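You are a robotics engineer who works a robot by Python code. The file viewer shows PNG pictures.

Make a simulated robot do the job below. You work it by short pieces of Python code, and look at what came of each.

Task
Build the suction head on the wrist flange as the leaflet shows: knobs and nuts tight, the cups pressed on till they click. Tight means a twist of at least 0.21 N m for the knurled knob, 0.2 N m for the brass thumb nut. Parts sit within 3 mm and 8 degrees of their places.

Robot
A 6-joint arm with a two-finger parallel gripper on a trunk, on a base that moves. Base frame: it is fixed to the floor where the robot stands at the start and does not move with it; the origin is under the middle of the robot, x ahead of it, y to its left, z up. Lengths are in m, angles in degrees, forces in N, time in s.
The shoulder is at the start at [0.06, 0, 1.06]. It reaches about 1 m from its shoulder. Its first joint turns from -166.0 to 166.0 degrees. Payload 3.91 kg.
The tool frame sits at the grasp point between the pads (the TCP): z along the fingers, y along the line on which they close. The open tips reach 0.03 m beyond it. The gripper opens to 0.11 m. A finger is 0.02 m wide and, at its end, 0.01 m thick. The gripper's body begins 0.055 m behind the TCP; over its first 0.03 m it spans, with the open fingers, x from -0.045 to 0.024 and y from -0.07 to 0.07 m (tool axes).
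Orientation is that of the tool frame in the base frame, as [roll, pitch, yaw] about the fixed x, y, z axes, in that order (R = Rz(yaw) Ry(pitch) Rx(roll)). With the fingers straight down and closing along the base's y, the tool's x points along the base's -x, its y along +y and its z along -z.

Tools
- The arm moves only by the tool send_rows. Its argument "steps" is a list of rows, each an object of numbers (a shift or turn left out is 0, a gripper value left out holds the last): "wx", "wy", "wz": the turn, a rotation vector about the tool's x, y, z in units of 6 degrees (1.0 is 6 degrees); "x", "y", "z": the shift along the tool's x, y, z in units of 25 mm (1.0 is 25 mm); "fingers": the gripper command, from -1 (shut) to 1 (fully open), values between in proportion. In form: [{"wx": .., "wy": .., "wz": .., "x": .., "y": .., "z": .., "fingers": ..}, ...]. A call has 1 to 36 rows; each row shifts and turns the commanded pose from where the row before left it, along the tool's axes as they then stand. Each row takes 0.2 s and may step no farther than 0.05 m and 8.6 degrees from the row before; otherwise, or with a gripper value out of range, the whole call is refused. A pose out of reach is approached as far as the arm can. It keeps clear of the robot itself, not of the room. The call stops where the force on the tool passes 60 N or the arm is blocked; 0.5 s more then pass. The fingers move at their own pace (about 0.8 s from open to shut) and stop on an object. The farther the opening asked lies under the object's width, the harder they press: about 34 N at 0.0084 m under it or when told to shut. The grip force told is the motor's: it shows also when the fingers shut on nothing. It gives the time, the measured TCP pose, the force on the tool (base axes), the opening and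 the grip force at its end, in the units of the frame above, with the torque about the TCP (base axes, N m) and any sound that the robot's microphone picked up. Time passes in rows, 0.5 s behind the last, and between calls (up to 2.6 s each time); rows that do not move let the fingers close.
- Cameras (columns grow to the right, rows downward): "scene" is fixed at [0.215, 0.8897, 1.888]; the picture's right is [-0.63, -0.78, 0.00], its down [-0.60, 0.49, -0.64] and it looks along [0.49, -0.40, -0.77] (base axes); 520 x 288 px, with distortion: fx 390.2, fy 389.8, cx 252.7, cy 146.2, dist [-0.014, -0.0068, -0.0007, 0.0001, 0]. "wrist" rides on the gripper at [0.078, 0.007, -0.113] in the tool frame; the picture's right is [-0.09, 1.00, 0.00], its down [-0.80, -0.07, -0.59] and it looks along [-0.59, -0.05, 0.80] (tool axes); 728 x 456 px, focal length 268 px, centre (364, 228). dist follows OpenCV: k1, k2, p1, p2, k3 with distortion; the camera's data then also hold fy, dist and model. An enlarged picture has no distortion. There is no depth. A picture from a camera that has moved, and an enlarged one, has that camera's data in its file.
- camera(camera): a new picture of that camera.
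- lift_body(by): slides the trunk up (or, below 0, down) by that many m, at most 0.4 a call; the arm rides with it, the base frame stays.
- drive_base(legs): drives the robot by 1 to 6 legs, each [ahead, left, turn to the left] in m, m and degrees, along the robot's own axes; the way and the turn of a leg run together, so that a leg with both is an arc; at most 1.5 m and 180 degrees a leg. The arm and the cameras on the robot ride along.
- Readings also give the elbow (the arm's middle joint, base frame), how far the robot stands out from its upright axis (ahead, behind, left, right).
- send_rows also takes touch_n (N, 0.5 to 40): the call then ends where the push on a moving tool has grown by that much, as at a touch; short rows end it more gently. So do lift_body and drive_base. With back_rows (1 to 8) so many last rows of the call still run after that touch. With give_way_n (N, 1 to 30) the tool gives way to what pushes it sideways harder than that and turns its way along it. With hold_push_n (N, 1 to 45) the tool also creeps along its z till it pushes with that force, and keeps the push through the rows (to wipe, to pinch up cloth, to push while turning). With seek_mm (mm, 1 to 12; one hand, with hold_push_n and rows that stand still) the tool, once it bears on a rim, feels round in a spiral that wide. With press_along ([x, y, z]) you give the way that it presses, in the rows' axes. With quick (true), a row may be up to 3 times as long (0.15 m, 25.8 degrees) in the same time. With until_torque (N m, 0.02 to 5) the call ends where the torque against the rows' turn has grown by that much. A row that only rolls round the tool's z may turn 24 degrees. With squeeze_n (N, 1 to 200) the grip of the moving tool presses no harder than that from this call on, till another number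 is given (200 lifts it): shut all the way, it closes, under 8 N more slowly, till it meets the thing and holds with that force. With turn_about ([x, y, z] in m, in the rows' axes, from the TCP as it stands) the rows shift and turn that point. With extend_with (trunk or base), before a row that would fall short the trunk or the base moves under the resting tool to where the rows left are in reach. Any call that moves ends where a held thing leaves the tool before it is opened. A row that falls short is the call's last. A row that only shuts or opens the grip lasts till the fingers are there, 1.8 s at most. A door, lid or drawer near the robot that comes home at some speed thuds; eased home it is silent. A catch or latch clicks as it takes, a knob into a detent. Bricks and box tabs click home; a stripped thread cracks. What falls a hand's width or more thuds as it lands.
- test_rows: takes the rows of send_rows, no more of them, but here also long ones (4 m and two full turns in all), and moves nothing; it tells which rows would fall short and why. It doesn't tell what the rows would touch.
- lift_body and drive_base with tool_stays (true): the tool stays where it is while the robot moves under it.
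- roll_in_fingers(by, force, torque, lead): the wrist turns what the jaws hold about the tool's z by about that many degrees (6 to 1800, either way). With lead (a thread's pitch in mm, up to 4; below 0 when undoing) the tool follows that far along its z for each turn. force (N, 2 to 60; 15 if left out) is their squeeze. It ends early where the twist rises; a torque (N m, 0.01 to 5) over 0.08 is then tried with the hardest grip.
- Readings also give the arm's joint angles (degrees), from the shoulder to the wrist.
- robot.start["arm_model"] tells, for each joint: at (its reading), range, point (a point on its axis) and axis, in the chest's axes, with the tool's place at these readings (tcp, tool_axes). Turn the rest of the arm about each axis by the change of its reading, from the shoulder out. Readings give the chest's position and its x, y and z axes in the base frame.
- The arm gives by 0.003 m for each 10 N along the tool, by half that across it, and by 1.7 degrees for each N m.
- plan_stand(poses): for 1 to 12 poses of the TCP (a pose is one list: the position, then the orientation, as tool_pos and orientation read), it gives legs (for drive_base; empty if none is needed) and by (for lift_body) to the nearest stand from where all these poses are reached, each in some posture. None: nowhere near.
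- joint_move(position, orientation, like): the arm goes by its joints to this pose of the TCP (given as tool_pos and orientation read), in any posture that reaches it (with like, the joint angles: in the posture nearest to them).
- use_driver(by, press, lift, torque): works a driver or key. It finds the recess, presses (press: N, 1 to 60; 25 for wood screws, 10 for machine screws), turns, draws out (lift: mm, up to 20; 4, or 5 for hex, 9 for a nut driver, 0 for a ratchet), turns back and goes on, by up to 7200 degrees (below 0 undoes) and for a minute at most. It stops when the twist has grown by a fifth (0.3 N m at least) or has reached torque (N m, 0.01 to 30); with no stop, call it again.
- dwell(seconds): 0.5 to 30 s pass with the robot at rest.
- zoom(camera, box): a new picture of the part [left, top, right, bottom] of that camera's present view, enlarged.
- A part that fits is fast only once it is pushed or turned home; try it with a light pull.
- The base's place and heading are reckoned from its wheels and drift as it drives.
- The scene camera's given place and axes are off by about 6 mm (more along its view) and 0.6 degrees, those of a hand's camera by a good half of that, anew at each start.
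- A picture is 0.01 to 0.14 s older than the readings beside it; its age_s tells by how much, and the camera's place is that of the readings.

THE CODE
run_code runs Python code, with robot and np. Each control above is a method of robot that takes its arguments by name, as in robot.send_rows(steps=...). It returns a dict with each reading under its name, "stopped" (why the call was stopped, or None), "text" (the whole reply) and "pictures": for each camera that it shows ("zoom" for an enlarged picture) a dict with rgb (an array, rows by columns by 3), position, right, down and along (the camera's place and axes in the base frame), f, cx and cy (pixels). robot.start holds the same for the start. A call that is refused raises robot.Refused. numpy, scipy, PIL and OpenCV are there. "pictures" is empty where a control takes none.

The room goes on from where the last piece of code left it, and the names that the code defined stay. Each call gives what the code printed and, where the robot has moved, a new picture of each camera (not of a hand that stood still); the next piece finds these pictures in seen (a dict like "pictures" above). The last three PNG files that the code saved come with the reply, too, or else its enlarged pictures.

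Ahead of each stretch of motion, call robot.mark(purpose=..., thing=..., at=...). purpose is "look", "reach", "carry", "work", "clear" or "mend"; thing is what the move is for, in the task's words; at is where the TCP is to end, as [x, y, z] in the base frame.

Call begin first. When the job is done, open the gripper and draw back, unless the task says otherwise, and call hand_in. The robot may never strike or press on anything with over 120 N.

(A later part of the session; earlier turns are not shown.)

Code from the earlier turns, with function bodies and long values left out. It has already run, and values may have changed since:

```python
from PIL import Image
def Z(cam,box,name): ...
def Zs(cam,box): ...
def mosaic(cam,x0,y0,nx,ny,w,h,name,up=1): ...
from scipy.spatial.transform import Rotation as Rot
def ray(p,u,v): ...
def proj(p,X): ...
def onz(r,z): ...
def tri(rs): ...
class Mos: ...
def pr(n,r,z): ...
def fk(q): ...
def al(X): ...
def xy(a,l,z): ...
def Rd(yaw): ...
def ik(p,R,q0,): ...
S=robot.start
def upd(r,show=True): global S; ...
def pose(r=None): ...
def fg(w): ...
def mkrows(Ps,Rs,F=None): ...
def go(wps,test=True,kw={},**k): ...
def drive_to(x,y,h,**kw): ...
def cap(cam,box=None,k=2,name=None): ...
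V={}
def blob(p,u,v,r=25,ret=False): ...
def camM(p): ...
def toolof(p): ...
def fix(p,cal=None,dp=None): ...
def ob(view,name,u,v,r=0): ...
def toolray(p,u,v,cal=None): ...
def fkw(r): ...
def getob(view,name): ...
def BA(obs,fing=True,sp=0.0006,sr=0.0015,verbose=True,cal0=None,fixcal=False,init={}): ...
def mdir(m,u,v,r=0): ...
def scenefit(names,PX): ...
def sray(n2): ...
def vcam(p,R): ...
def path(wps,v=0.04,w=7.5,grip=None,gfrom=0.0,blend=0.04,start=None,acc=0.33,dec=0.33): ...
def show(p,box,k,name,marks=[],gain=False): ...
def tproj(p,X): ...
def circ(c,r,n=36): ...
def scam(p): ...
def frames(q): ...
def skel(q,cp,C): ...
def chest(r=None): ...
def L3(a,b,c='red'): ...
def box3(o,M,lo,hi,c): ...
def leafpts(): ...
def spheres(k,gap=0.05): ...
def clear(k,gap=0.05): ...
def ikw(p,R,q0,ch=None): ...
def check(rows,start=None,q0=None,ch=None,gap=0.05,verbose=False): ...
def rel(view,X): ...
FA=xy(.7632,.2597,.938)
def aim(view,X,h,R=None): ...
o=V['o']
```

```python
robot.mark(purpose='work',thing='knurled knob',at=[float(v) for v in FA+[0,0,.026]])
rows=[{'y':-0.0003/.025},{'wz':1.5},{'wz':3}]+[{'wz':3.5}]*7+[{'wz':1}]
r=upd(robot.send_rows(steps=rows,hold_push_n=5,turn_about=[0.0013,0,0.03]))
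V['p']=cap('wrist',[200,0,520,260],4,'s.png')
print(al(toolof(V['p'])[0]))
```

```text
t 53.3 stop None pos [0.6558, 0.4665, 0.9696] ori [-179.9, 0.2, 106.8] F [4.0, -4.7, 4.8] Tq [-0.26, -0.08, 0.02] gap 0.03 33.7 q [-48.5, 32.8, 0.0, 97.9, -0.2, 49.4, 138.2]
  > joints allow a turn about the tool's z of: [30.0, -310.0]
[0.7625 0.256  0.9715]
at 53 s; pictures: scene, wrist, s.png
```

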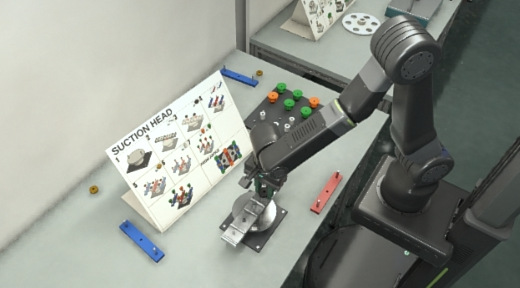

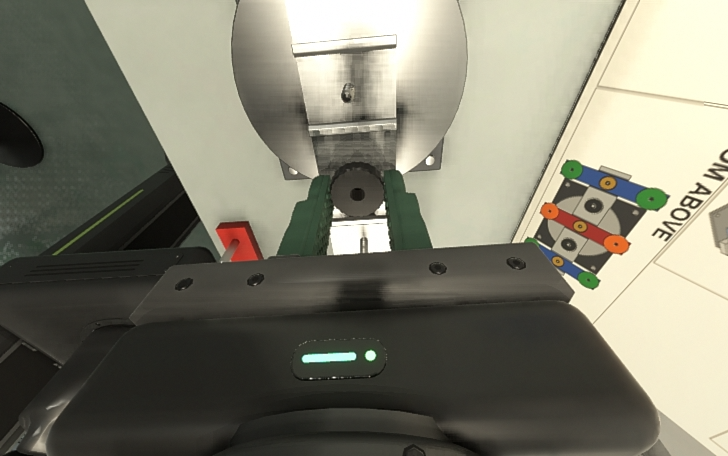

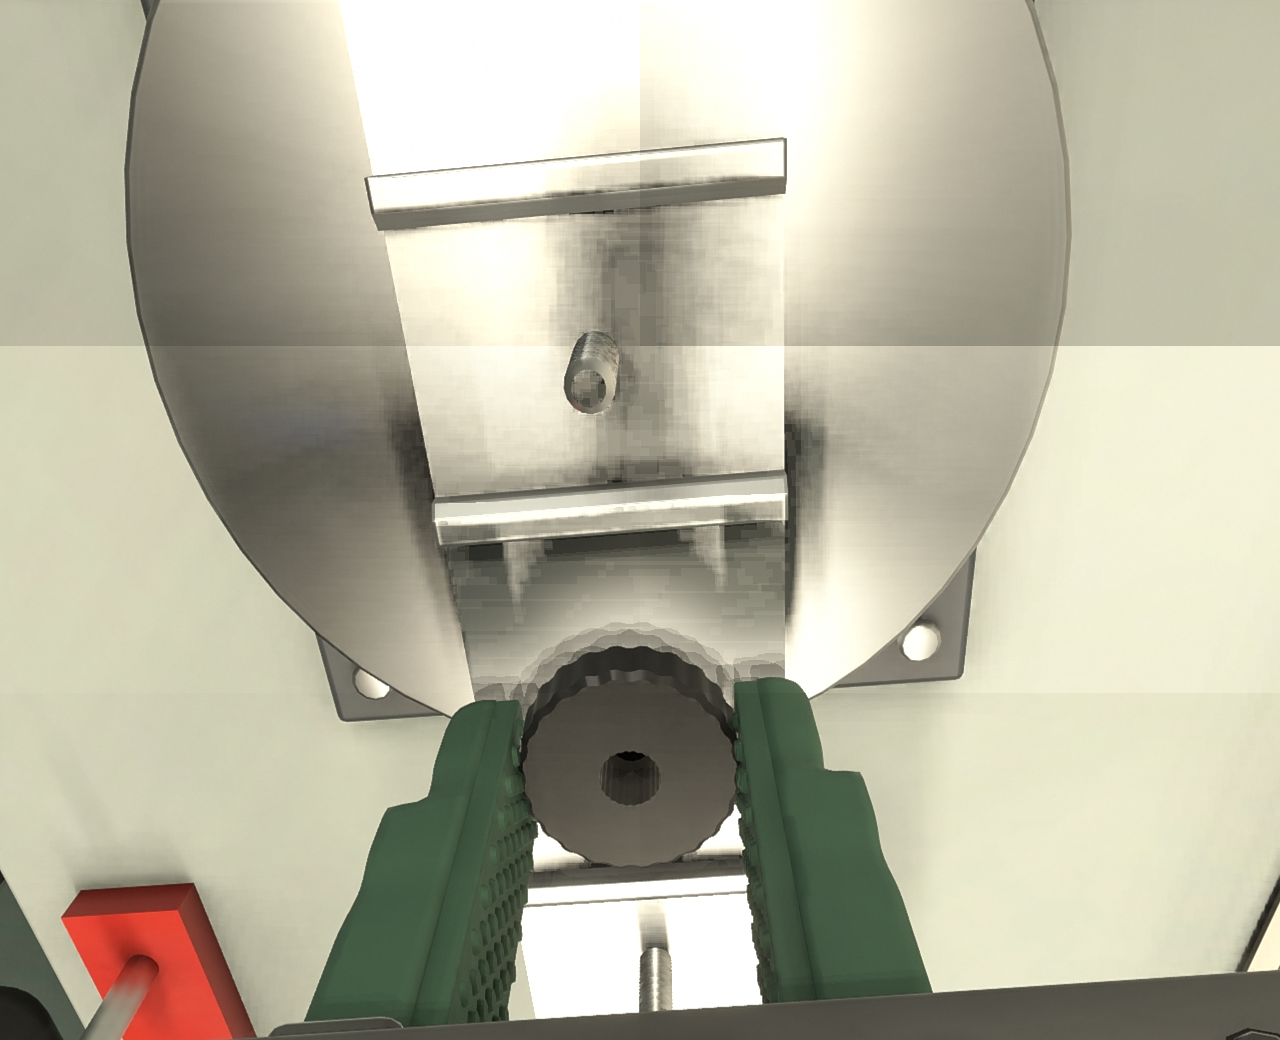

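```python
p=V['p']
for z in (.039,.040,.041): print(z,onz(toolray(p,785,400),z)[1]-onz(toolray(p,420,420),z)[1],onz(toolray(p,588,389),z-.021))
rows=[{'fingers':fg(.038)},{'x':0.001/.025,'y':0.0003/.025,'z':-0.0012/.025}]+[{'wz':-2}]+[{'wz':-3.8}]*7+[{'wz':-1.4}]
r=upd(robot.send_rows(steps=rows))
V['q']=cap('wrist',[260,0,450,260],4)
r=upd(robot.roll_in_fingers(by=360,lead=1.25,torque=0.3))
V['r']=cap('wrist',[260,0,450,260],4)
Image.fromarray(np.hstack([V['q']['rgb'],V['r']['rgb']])).save('s.png');print(al(toolof(V['q'])[0]),al(toolof(V['r'])[0]))
```

```text
0.039 0.048131813853601414 [0.0523 0.0004 0.018 ]
0.04 0.048447019934702 [0.0521 0.0003 0.019 ]
0.041 0.04876222601580259 [0.0519 0.0003 0.02  ]
t 56.5 stop None pos [0.6534, 0.4716, 0.9699] ori [179.9, 0.0, -73.4] F [-0.9, -0.6, -0.5] Tq [0.0, -0.03, -0.03] gap 0.038 0.0 q [-48.8, 33.0, 0.0, 97.6, 0.2, 49.4, -41.6]
  > joints allow a turn about the tool's z of: [210.0, -130.0]
t 75.2 stop None pos [0.6553, 0.4694, 0.9694] ori [-179.8, 0.1, 106.6] F [-0.5, -0.7, -0.3] Tq [0.0, -0.01, 0.0] gap 0.0474 0.0 q [-48.6, 33.0, 0.0, 97.7, 0.1, 49.5, 138.3]
  > mean force: [0.07, -0.26, -0.55]
  > fingers rolled: 360.0
  > strokes: 3
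[0.763  0.261  0.9697] [0.7635 0.258  0.9705]
at 75 s; pictures: scene, wrist, s.png
```

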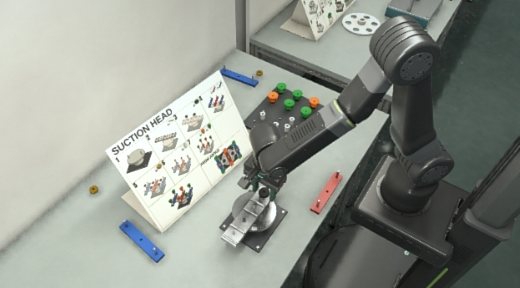

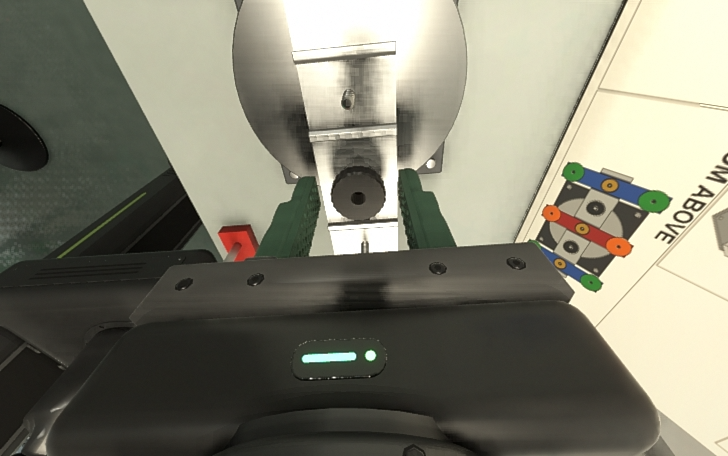

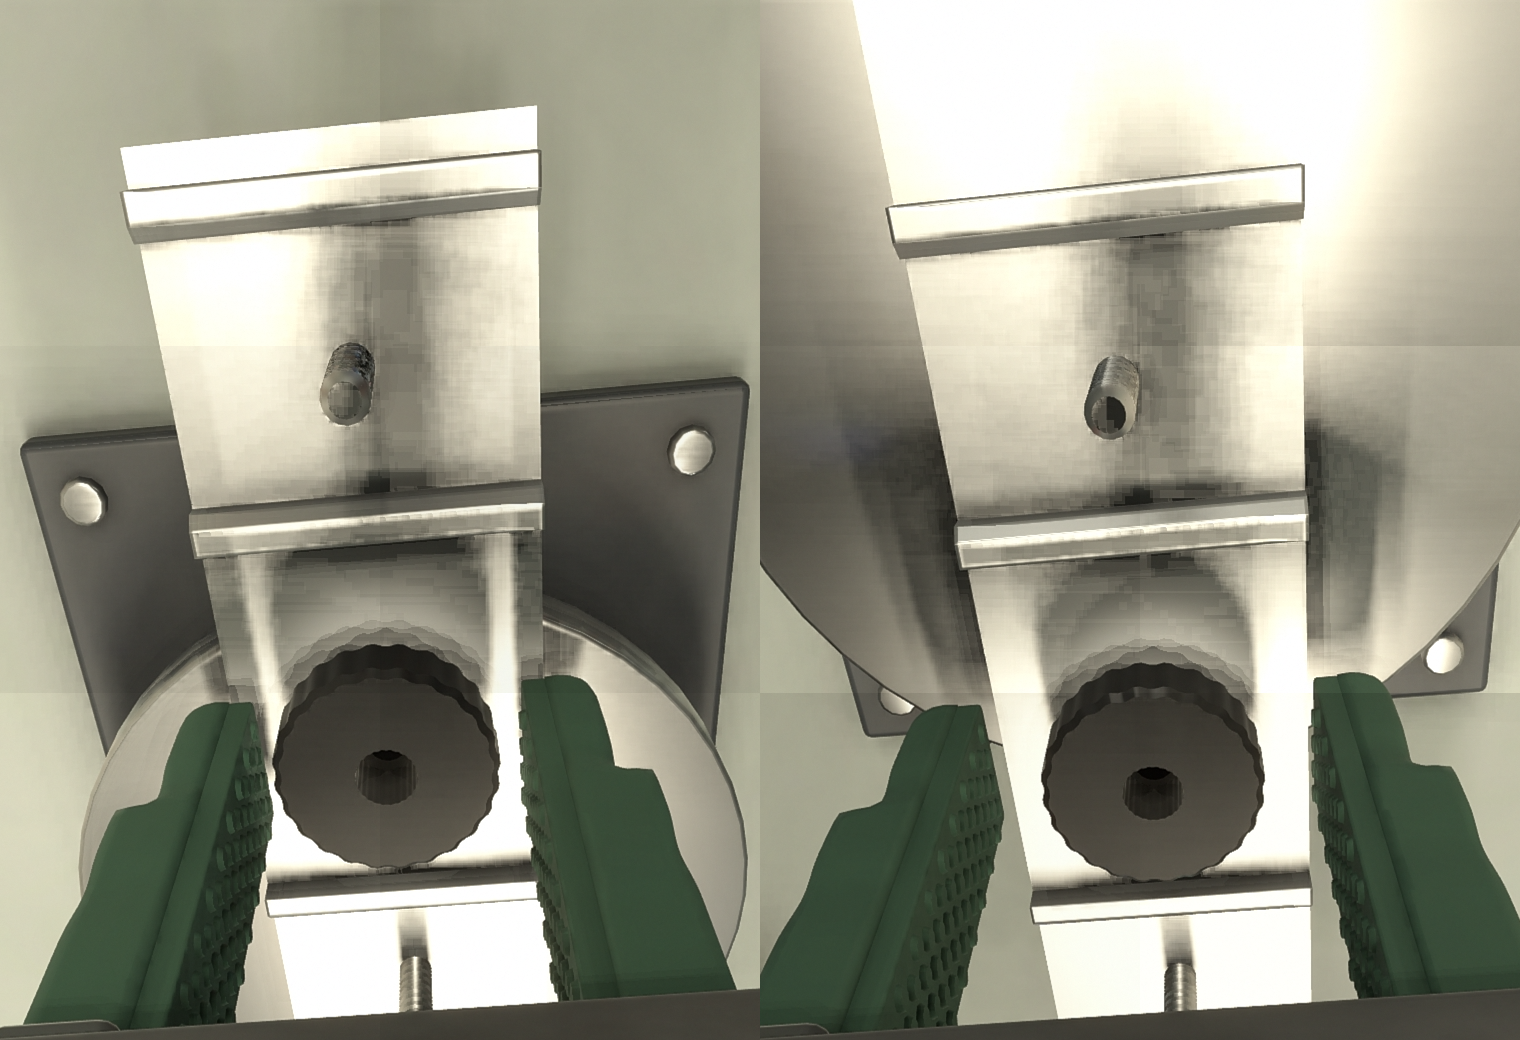

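```python
def knobh(v,L,R_,stud,hole):
    p=V[v]
    from scipy.optimize import brentq
    z=brentq(lambda z:onz(toolray(p,*R_),z)[1]-onz(toolray(p,*L),z)[1]-.048,0.0,.1)
    s=onz(toolray(p,*stud),z-.021)
    zk=brentq(lambda zk:onz(toolray(p,*hole),zk)[0]-(s[0]-.05),-.02,.08)
    print(v,'beam z',round(z,4),'axis',s[:2]-[.05,0],'knob top over beam',round(z-zk,4),'knob y',onz(toolray(p,*hole),zk)[1].round(4))
knobh('p',(420,420),(785,400),(588,389),(630,778))
knobh('q',(171,410),(540,400),(345,400),(387,777))
knobh('r',(935-760,420),(1304-760,400),(1109-760,414),(1153-760,793))
```

```text
p beam z 0.0386 axis [0.0024 0.0004] knob top over beam 0.0206 knob y 0.0001
q beam z 0.0378 axis [0.0014 0.    ] knob top over beam 0.0177 knob y -0.0004
r beam z 0.0369 axis [0.0001 0.0004] knob top over beam 0.0193 knob y 0.0003
at 75 s; pictures: none, as the robot has not moved
```

```python
import time;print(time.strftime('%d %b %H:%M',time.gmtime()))
r=upd(robot.roll_in_fingers(by=1800,lead=1.25,torque=0.3))
V['s']=cap('wrist',[260,0,450,260],4,'s.png');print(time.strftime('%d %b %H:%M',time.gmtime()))
```

```text
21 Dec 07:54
t 135.7 stop None pos [0.6555, 0.469, 0.9702] ori [179.6, 0.2, 96.5] F [-0.5, 0.8, 0.6] Tq [0.0, 0.02, 0.0] gap 0.0474 0.0 q [-48.8, 32.8, 0.0, 98.1, -0.7, 49.0, 149.2]
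  > mean force: [-0.81, 0.4, -0.21]
  > fingers rolled: 910.0
  > strokes: 6
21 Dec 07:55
at 136 s; pictures: scene, wrist, s.png
```

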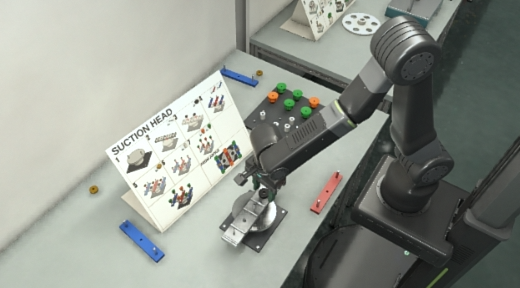

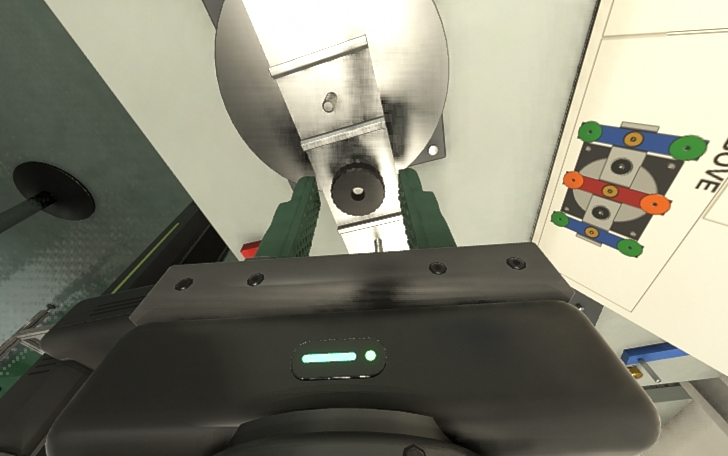

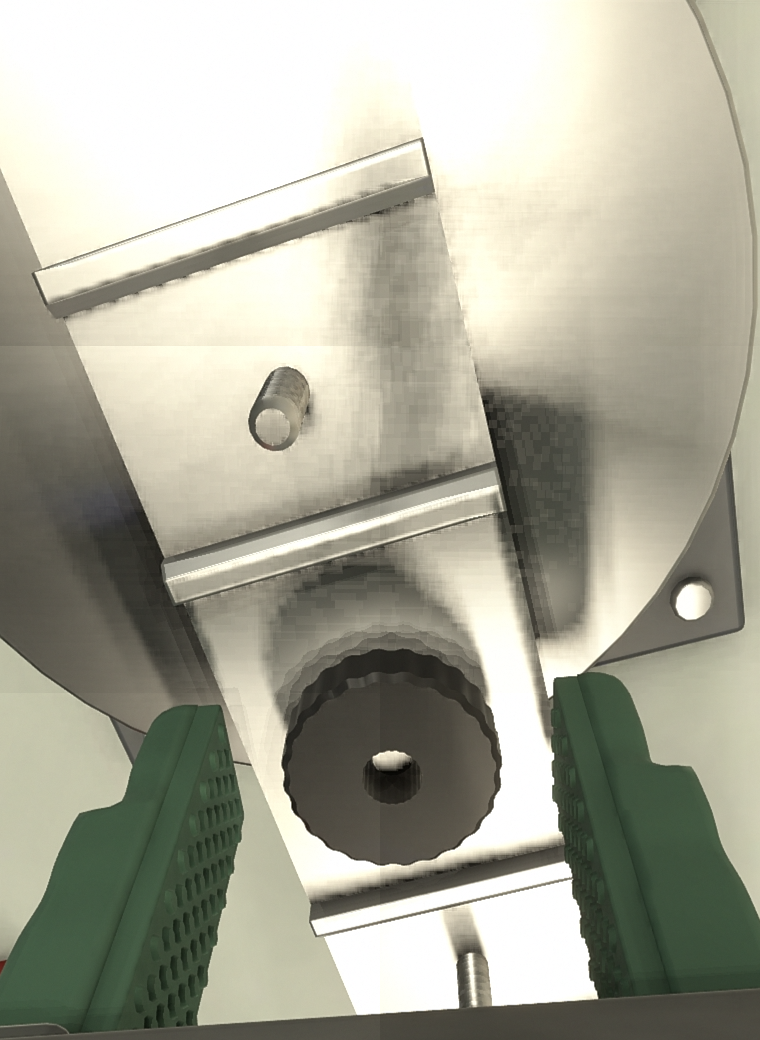

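```python
rows=[{'wz':-2,'z':.02}]+[{'wz':-3.8,'z':.01}]*6+[{'wz':-3.5},{'wz':-1.7}]
r=upd(robot.send_rows(steps=rows))
r=upd(robot.roll_in_fingers(by=900,lead=1.25,torque=0.3))
V['s']=cap('wrist',[260,0,450,260],4,'s.png')
```

```text
t 138.0 stop None pos [0.6551, 0.4673, 0.9673] ori [-179.7, 0.1, -83.3] F [0.1, 0.4, -0.5] Tq [0.03, -0.01, 0.0] gap 0.0474 0.0 q [-48.6, 32.9, 0.0, 98.3, -0.1, 48.5, -31.7]
  > joints allow a turn about the tool's z of: [200.0, -140.0]
t 168.6 stop the grip shut on nothing pos [0.6709, 0.4548, 0.9708] ori [-179.8, 2.1, -177.8] F [-1.9, -0.2, -0.4] Tq [0.06, -0.06, -0.04] gap 0.0559 13.6 q [-46.7, 32.3, 0.0, 99.3, -2.5, 47.5, 62.5]
  > mean force: [0.4, -0.34, -0.58]
  > fingers rolled: 180.0
  > strokes: 2
  > stopped: the grip shut on nothing
at 169 s; pictures: scene, wrist, s.png
```

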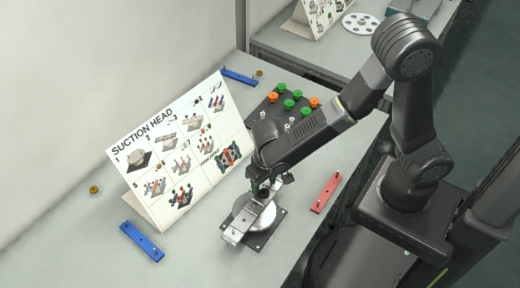

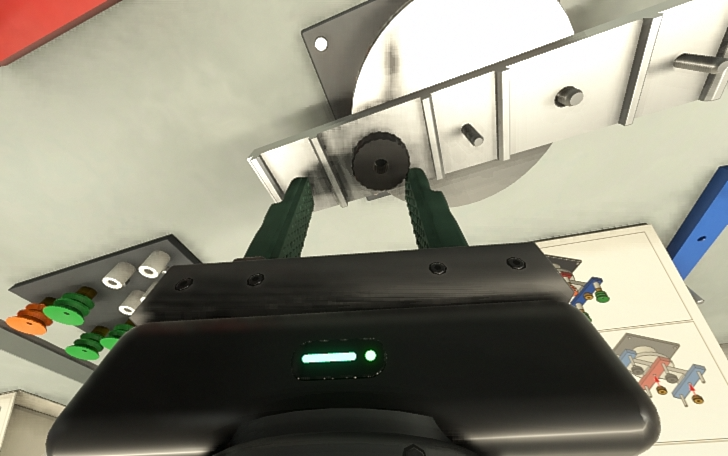

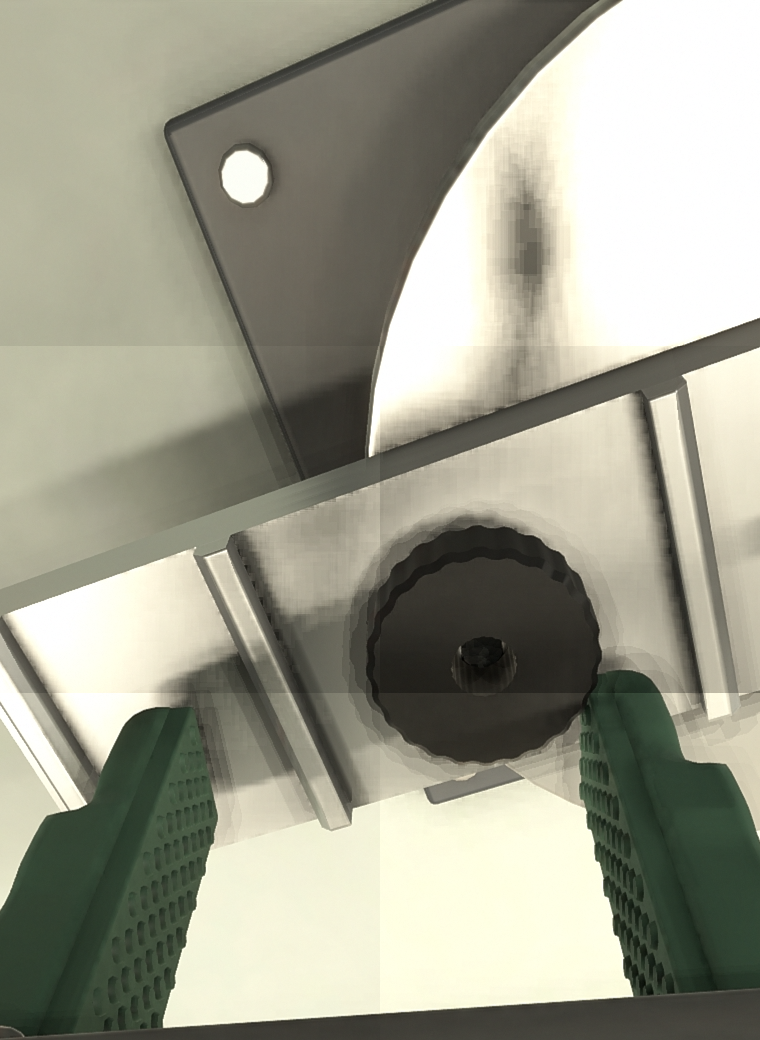

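```python
print(S['text'])
V['t']=cap('wrist',[230,0,728,260],3,'s.png')
V['ts']=cap('scene',[210,165,300,255],10,'s2.png')
```

```text
t: 168.6
tool_pos: [0.6709, 0.4548, 0.9708]
orientation: [-179.8, 2.1, -177.8]
wrist_force: [-1.9, -0.2, -0.4]
mean force: [0.4, -0.34, -0.58]
ft_torque: [0.06, -0.06, -0.04]
finger_gap: 0.0559
finger_force: 13.6
joint angles: [-46.7, 32.3, 0.0, 99.3, -2.5, 47.5, 62.5]
elbow: [0.4967, 0.2729, 1.4477]
trunk travel left (down, up): [-0.475, 0.065]
robot x, y, heading: [0.3545, 0.0876, 16.4]
stands out: [0.453, 0.28, 0.369, 0.28]
chest position: [0.3547, 0.0883, 1.0611]
chest axes: [[0.9595, 0.2817, -0.0005], [-0.2817, 0.9595, -0.0011], [0.0002, 0.0012, 1.0]]
fingers rolled: 180.0
strokes: 2
stopped: the grip shut on nothing
at 174 s; pictures: s.png, s2.png
```

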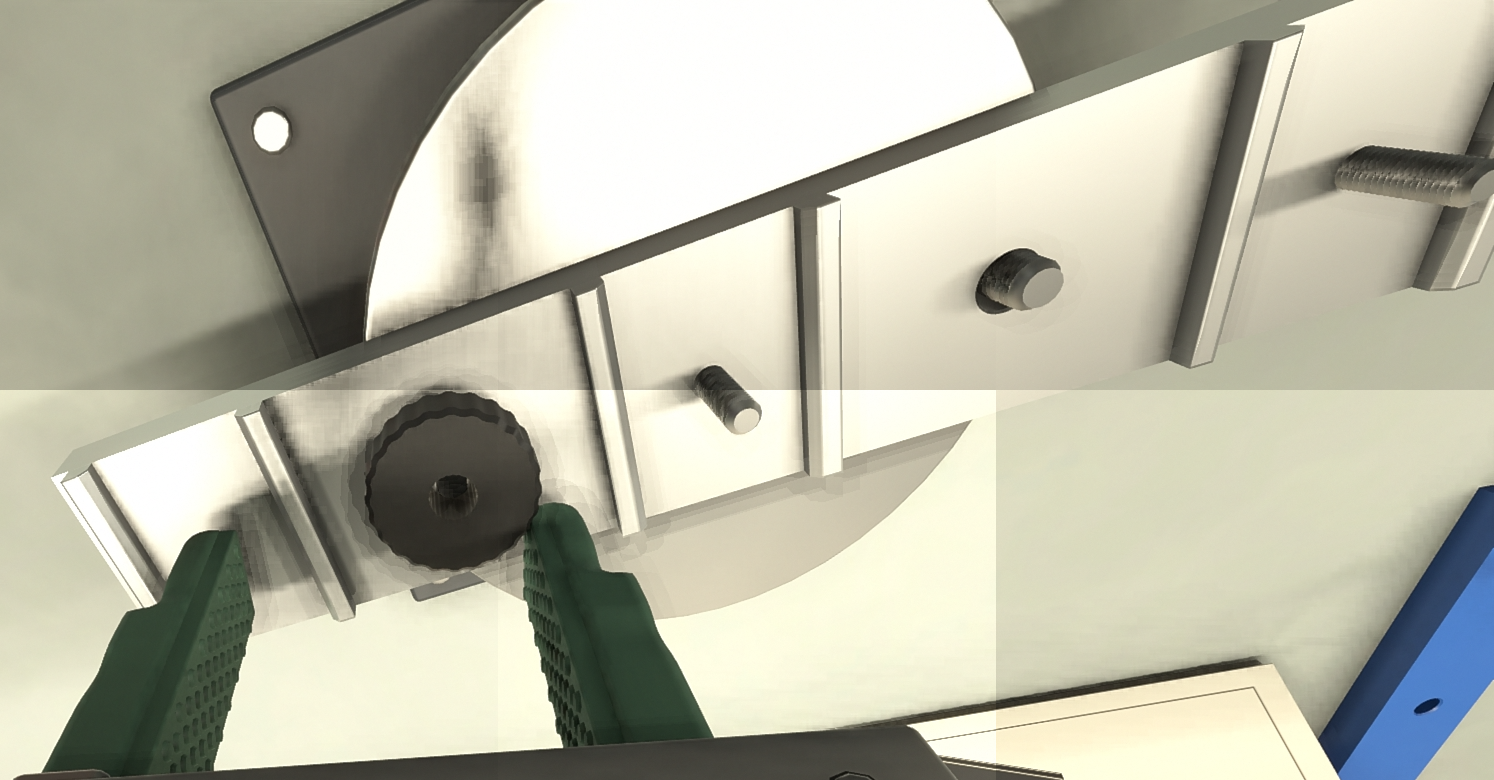

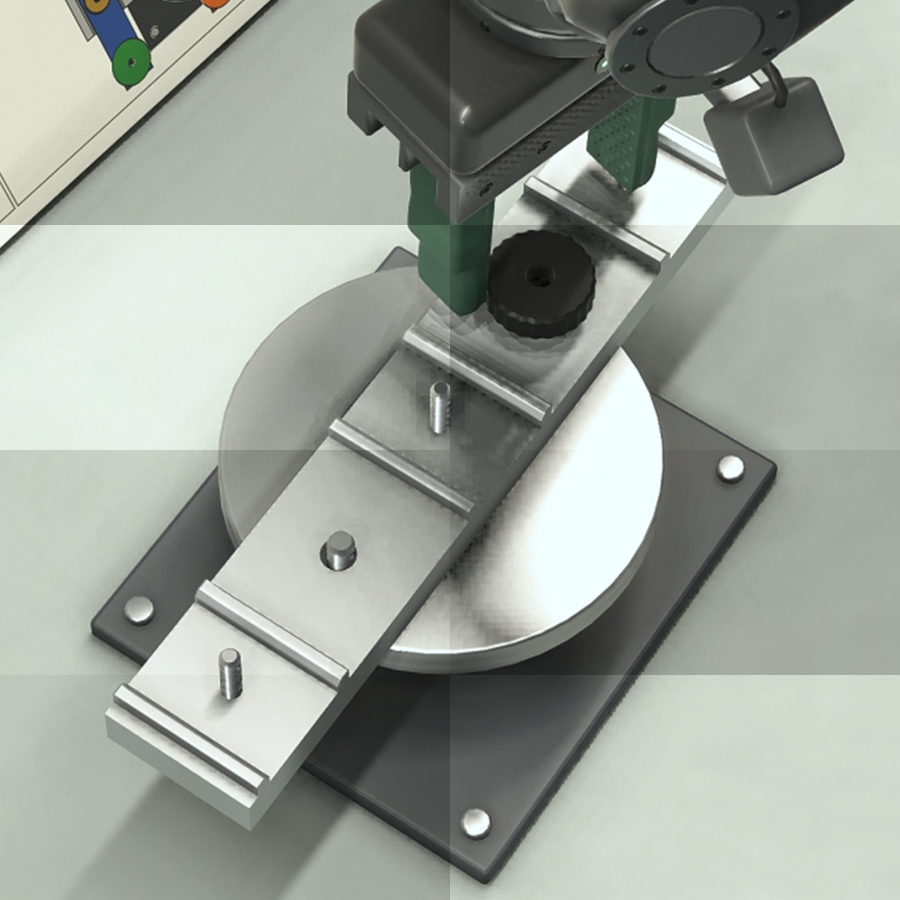

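```python
t=fix(V['t']);tp,tR=toolof(V['t']);print(al(tp),Rot.from_matrix(tR).as_euler('xyz',degrees=True))
c=onz(ray(t,746,419),.952);k=onz(ray(t,453,496),.945);b=onz(ray(t,1042,288),.939);print(al(c),al(k),al(b))
u=(b-c);u[2]=0;u/=np.linalg.norm(u);e=c-.1*u;print('end stud',al(e),'in tool',tR.T@(e-tp),'knob in tool',tR.T@(k-tp))
V['t2']=cap('scene',[255,170,295,195],13)
sc=scam(V['t2'])
im1=show(sc,[0,0,520,325],2,None,[proj(sc,e),proj(sc,e-[0,0,.021]),proj(sc,k)])
im2=show(V['t'],[0,380,520,780],2,None,[proj(t,e),proj(t,e-[0,0,.021])])
Image.fromarray(np.vstack([np.array(im1),np.array(im2)])).save('s.png')
```

```text
[0.7747 0.2385 0.97  ] [-179.8216    2.1515 -178.4041]
[0.7645 0.3057 0.952 ] [0.7641 0.2561 0.945 ] [0.7655 0.3565 0.939 ]
end stud [0.7625 0.2057 0.952 ] in tool [ 0.0037 -0.0348  0.018 ] knob in tool [0.0157 0.0143 0.0244]
at 176 s; pictures: s.png
```

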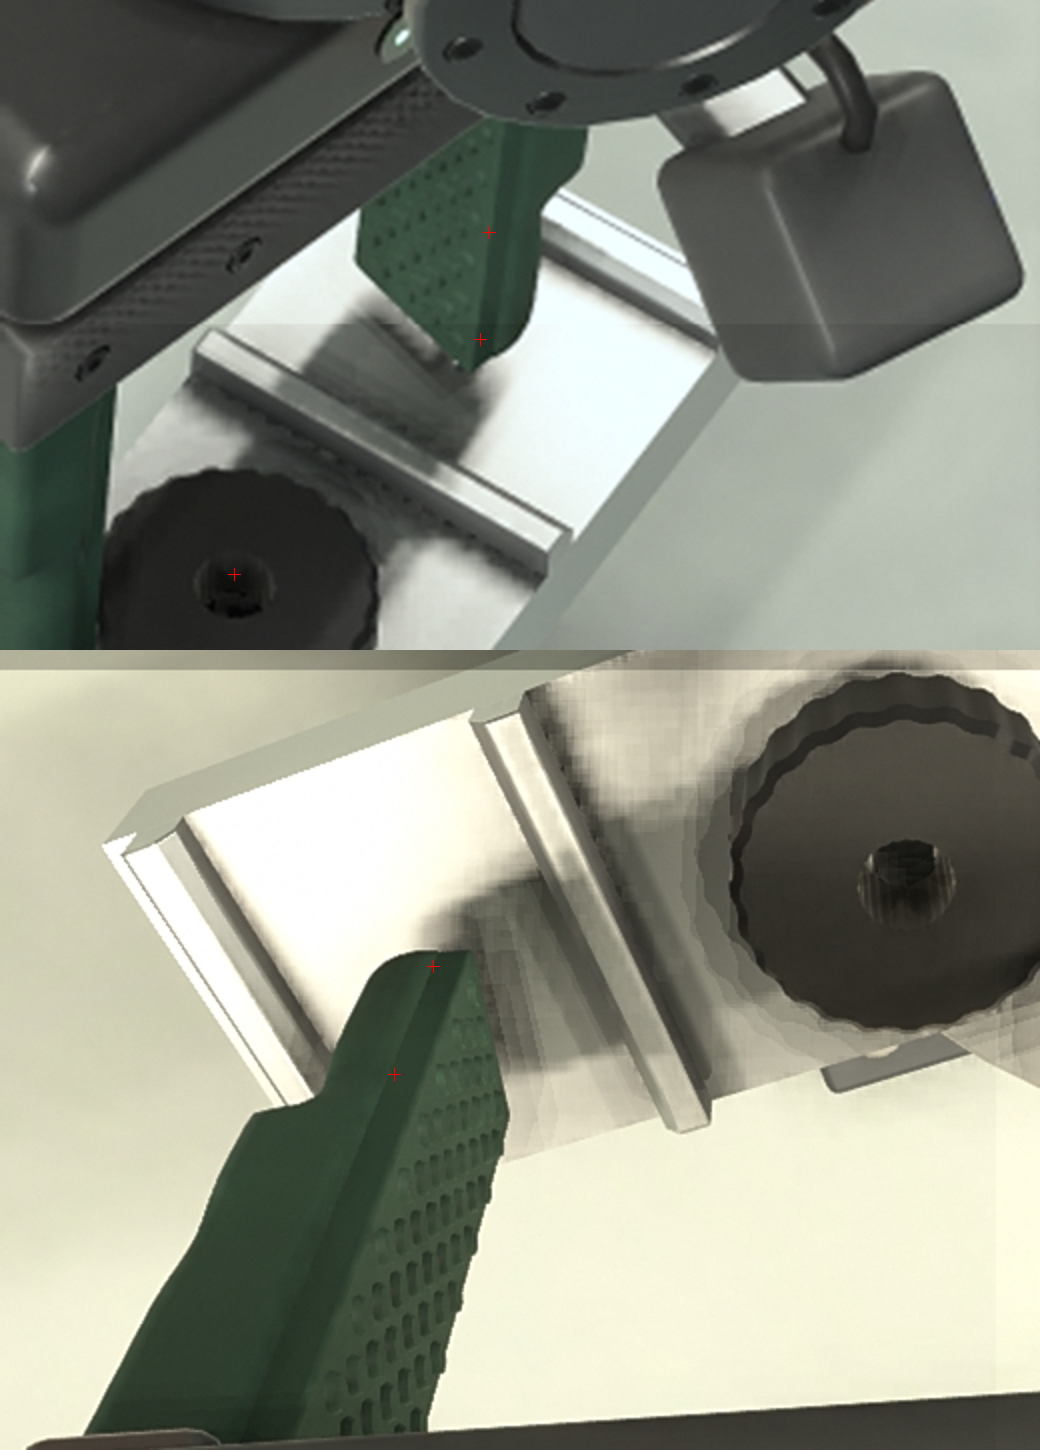

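```python
robot.mark(purpose='mend',thing='knurled knob',at=[float(v) for v in FA+[0,0,.027]])
p0,R_=pose()
r=upd(robot.send_rows(steps=path([(p0+[0,0,.02],None)],v=.005),touch_n=15))
V['u']=cap('wrist',[230,0,728,260],3,'s.png')
```

```text
t 177.3 stop stopped in row 4: the force on the tool changed by as much as was asked; the commanded pose now lies on the row's line, as far along as the tool got pos [0.6707, 0.4551, 0.9711] ori [180.0, 2.1, -178.9] F [0.8, -3.2, -3.4] Tq [0.03, -0.06, -0.41] gap 0.0551 31.3 q [-46.7, 32.3, 0.0, 99.4, -2.6, 47.3, 63.6]
  > joints allow a turn about the tool's z of: [110.0, -230.0]
  > stopped in row 4: the force on the tool changed by as much as was asked; the commanded pose now lies on the row's line, as far along as the tool got
at 178 s; pictures: scene, wrist, s.png
```

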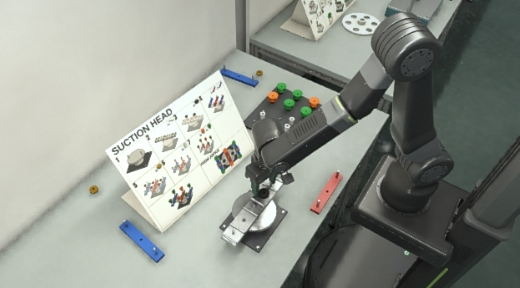

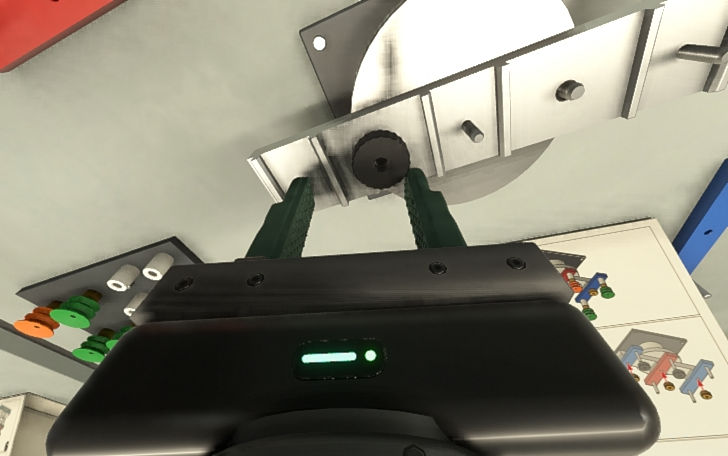

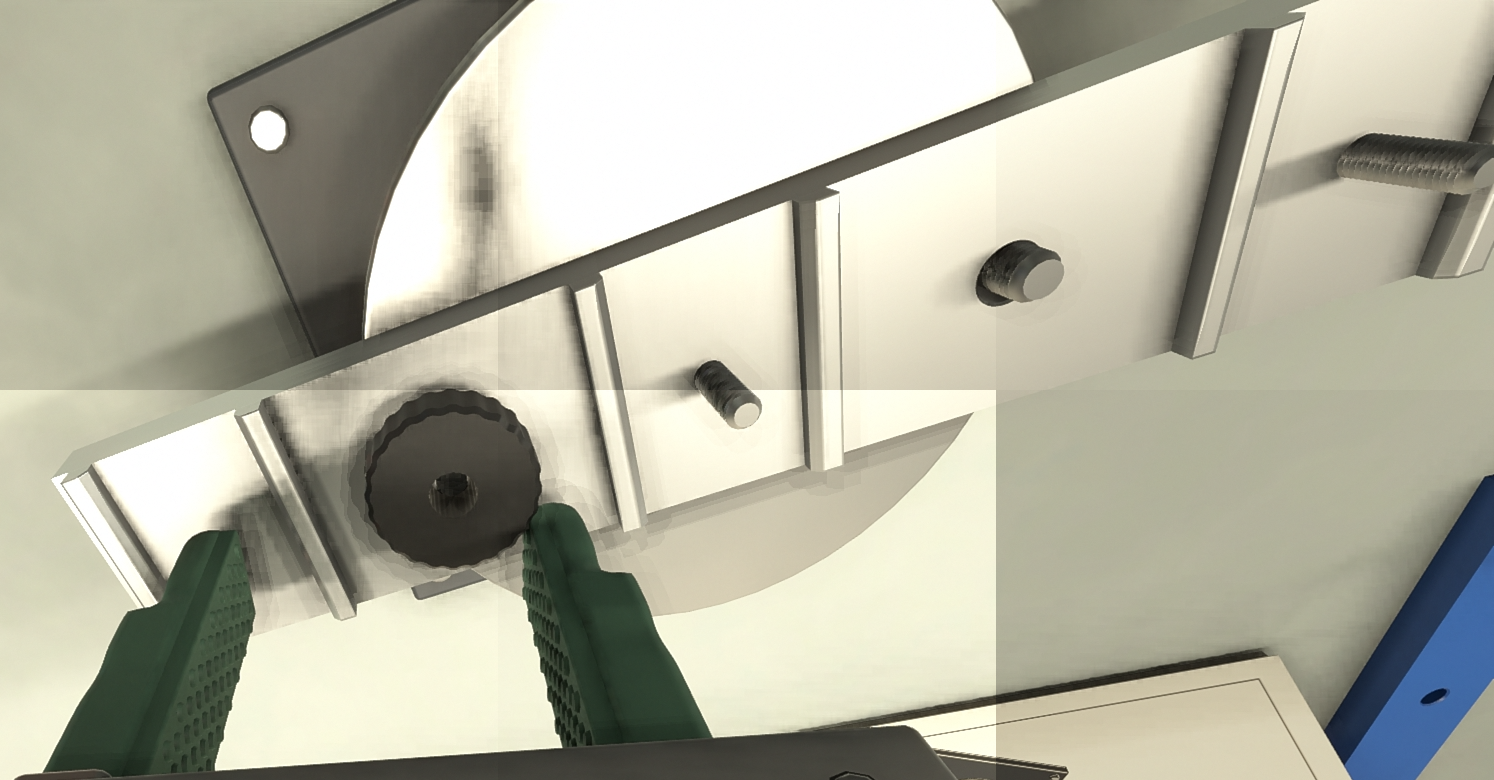

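```python
r=upd(robot.send_rows(steps=[{'fingers':fg(.0585)},{},{}]))
V['u']=cap('wrist',[230,100,500,260],5,'s.png')
```

```text
t 180.8 stop None pos [0.6704, 0.4567, 0.972] ori [179.9, 2.2, -177.9] F [-2.0, 2.8, -0.9] Tq [0.12, -0.12, -0.09] gap 0.0582 0.2 q [-46.7, 32.2, 0.0, 99.3, -2.5, 47.3, 62.7]
  > mean force: [-0.55, 2.51, -1.98]
  > joints allow a turn about the tool's z of: [110.0, -230.0]
at 181 s; pictures: scene, wrist, s.png
```

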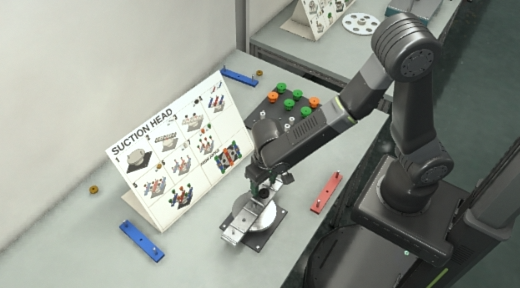

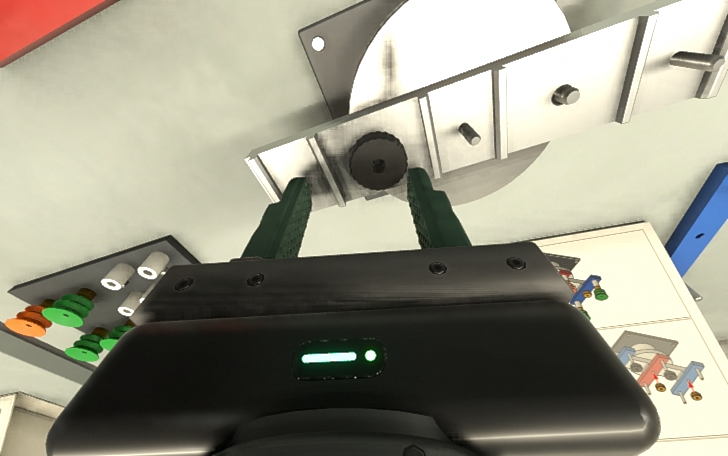

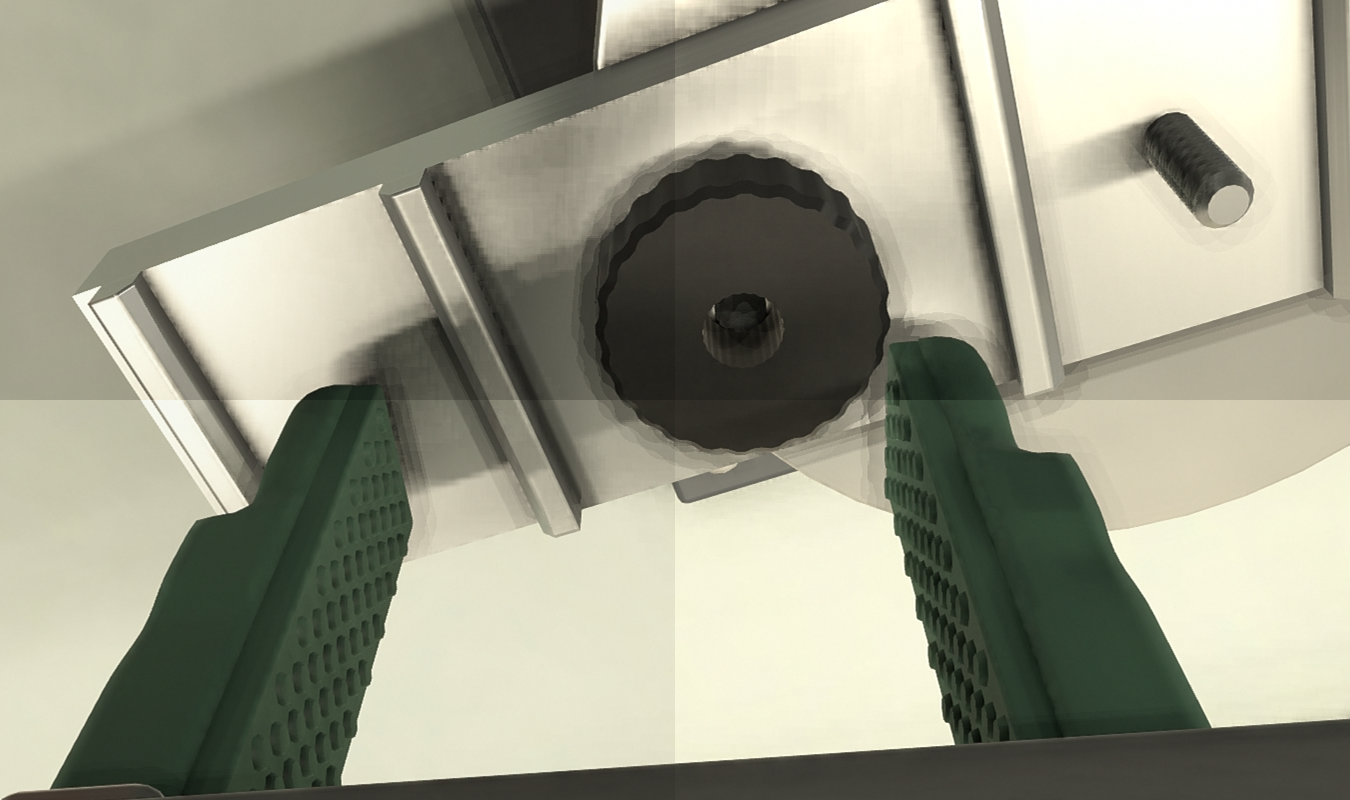

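```python
p0,R_=pose()
r=upd(robot.send_rows(steps=path([(p0+[0,0,.02],None)],v=.002),touch_n=22))
V['u']=cap('wrist',[230,100,500,260],5,'s.png')
```

```text
t 182.9 stop stopped in row 8: the force on the tool changed by as much as was asked; the commanded pose now lies on the row's line, as far along as the tool got pos [0.6702, 0.4567, 0.9722] ori [179.6, 2.1, -177.7] F [0.3, 3.8, -2.7] Tq [0.08, -0.04, 0.01] gap 0.0583 0.0 q [-46.7, 32.1, 0.0, 99.5, -2.2, 46.9, 62.2]
  > joints allow a turn about the tool's z of: [110.0, -230.0]
  > stopped in row 8: the force on the tool changed by as much as was asked; the commanded pose now lies on the row's line, as far along as the tool got
at 183 s; pictures: scene, wrist, s.png
```

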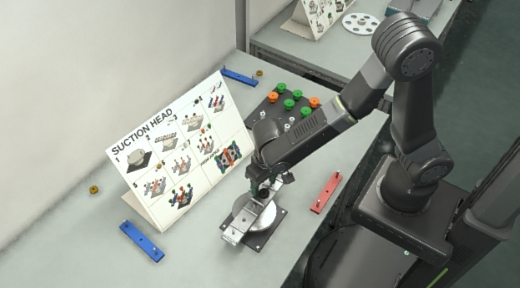

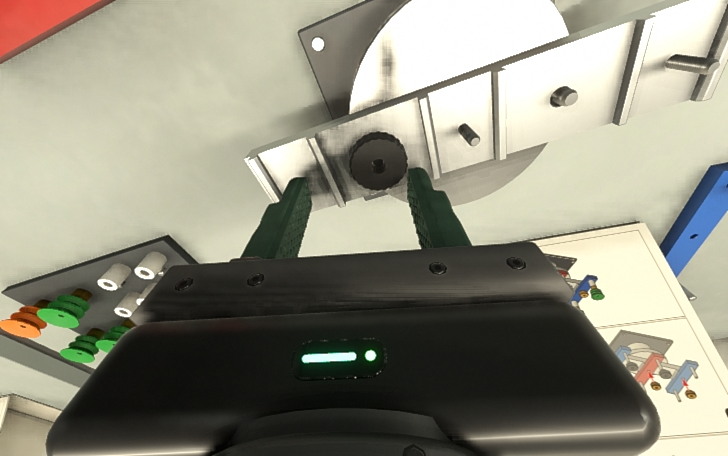

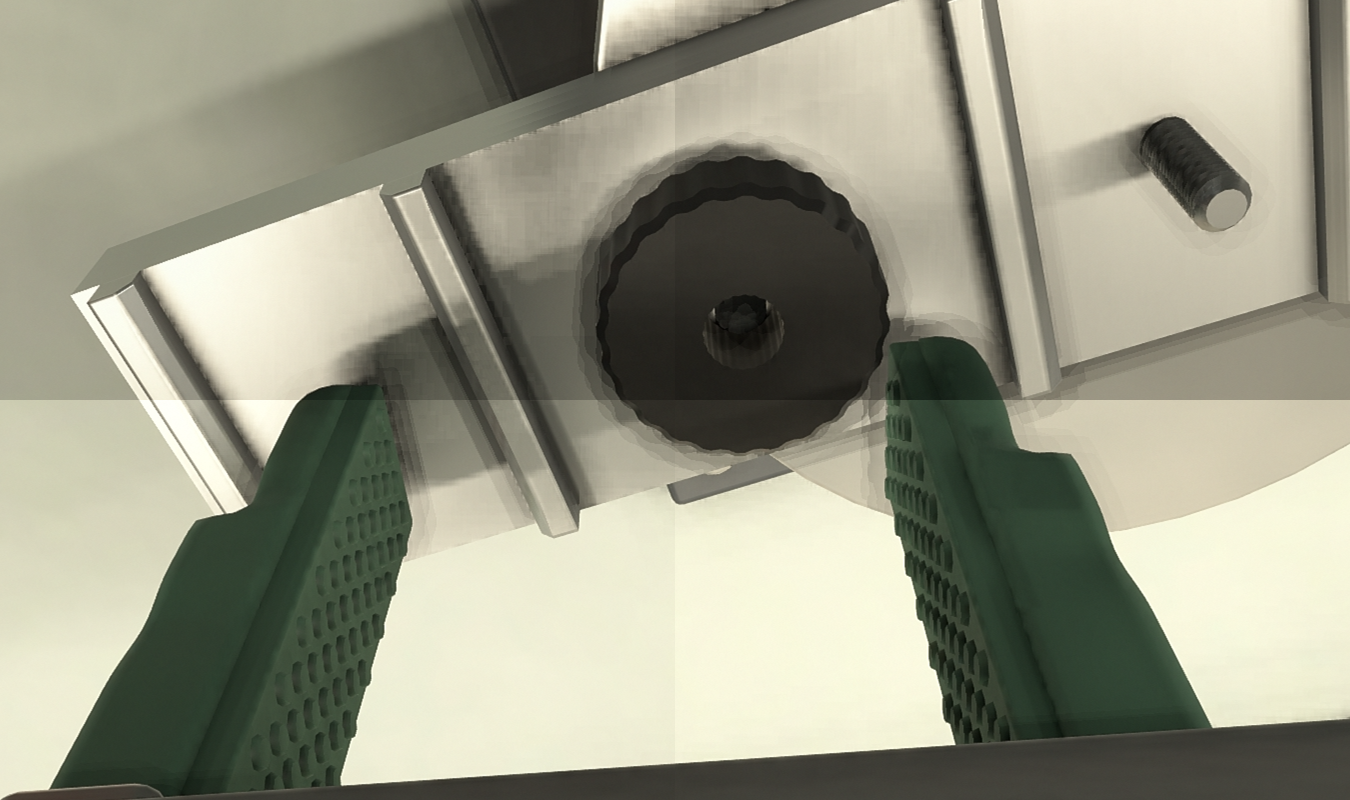

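```python
r=upd(robot.send_rows(steps=[{'fingers':fg(.082)},{},{},{}]))
V['u']=cap('wrist',[200,100,500,260],5,'s.png')
```

```text
t 184.3 stop None pos [0.669, 0.4642, 0.9713] ori [178.6, 2.2, -177.9] F [-4.6, 30.3, -2.3] Tq [0.48, -0.02, -0.25] gap 0.0781 0.0 q [-46.8, 32.1, 0.0, 98.8, -1.5, 46.7, 62.0]
  > mean force: [-2.76, 19.39, -2.53]
  > joints allow a turn about the tool's z of: [110.0, -230.0]
at 184 s; pictures: scene, wrist, s.png
```

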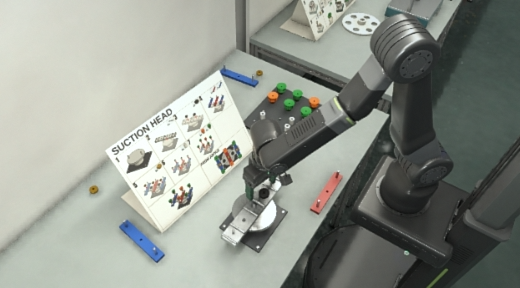

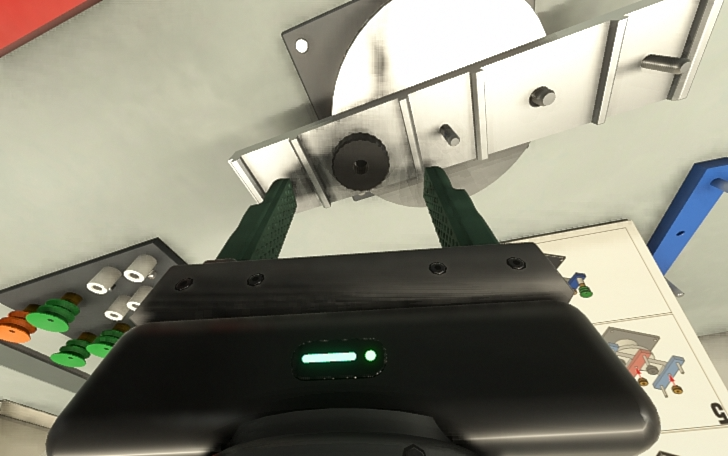

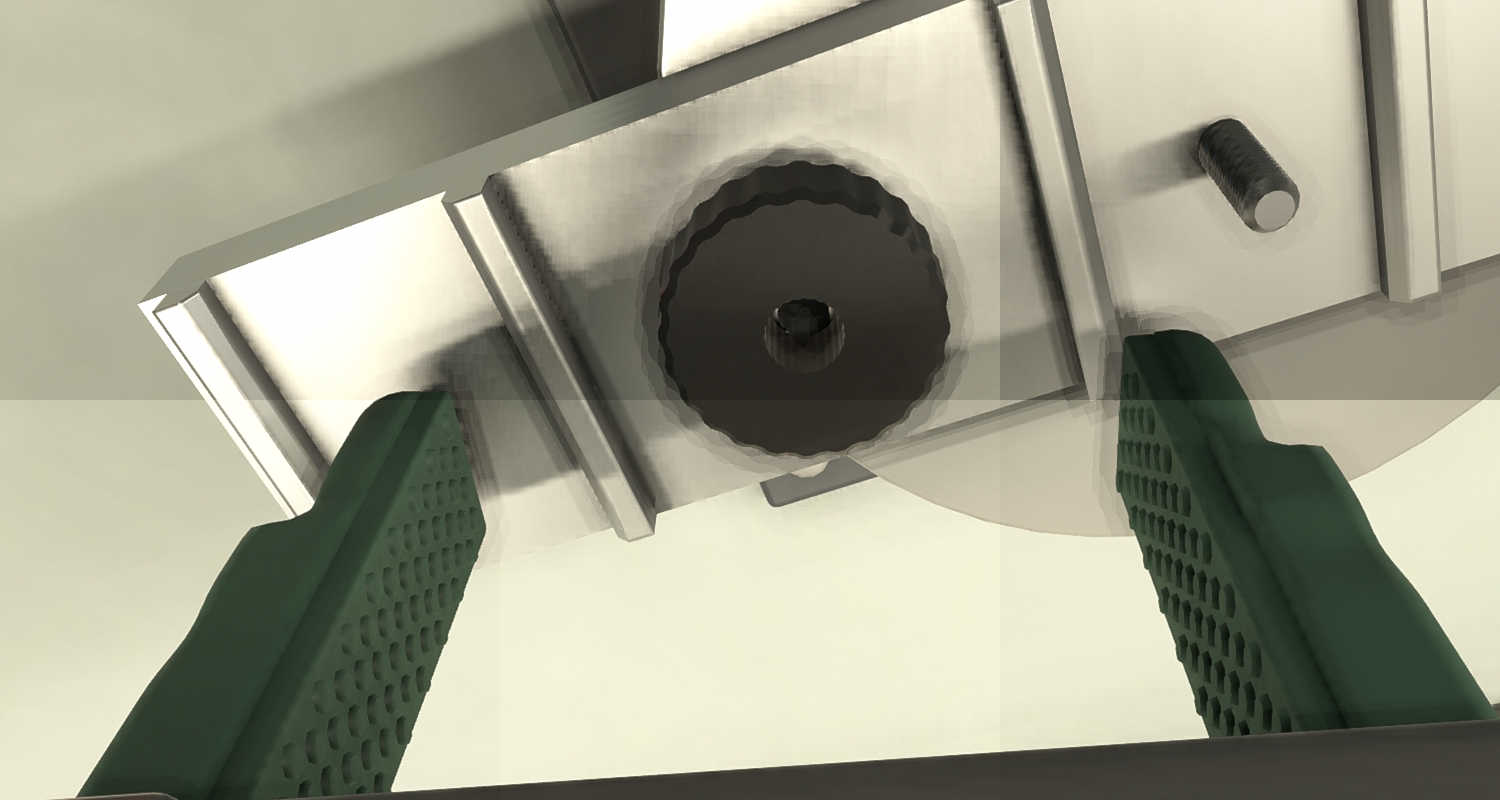

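```python
r=upd(robot.send_rows(steps=[{'y':0.0034/.025,'fingers':fg(.074)},{'y':0.0034/.025,'fingers':fg(.070)},{},{},{}]))
V['u']=cap('wrist',[200,100,500,260],5)
t=fix(V['u']);tp,tR=toolof(V['u']);print(al(tp),Rot.from_matrix(tR).as_euler('xyz',degrees=True))
Image.fromarray(V['u']['rgb']).save('s.png')
```

```text
t 185.4 stop None pos [0.6695, 0.4616, 0.9707] ori [179.8, 2.1, -177.5] F [4.9, 0.5, -4.1] Tq [0.16, -0.18, 0.1] gap 0.0702 0.9 q [-47.3, 32.6, 0.0, 98.6, -2.4, 47.6, 62.7]
  > mean force: [3.33, 2.55, -4.96]
  > joints allow a turn about the tool's z of: [110.0, -230.0]
[0.775  0.2459 0.9723] [ 179.8716    2.1761 -177.5486]
at 185 s; pictures: scene, wrist, s.png
```

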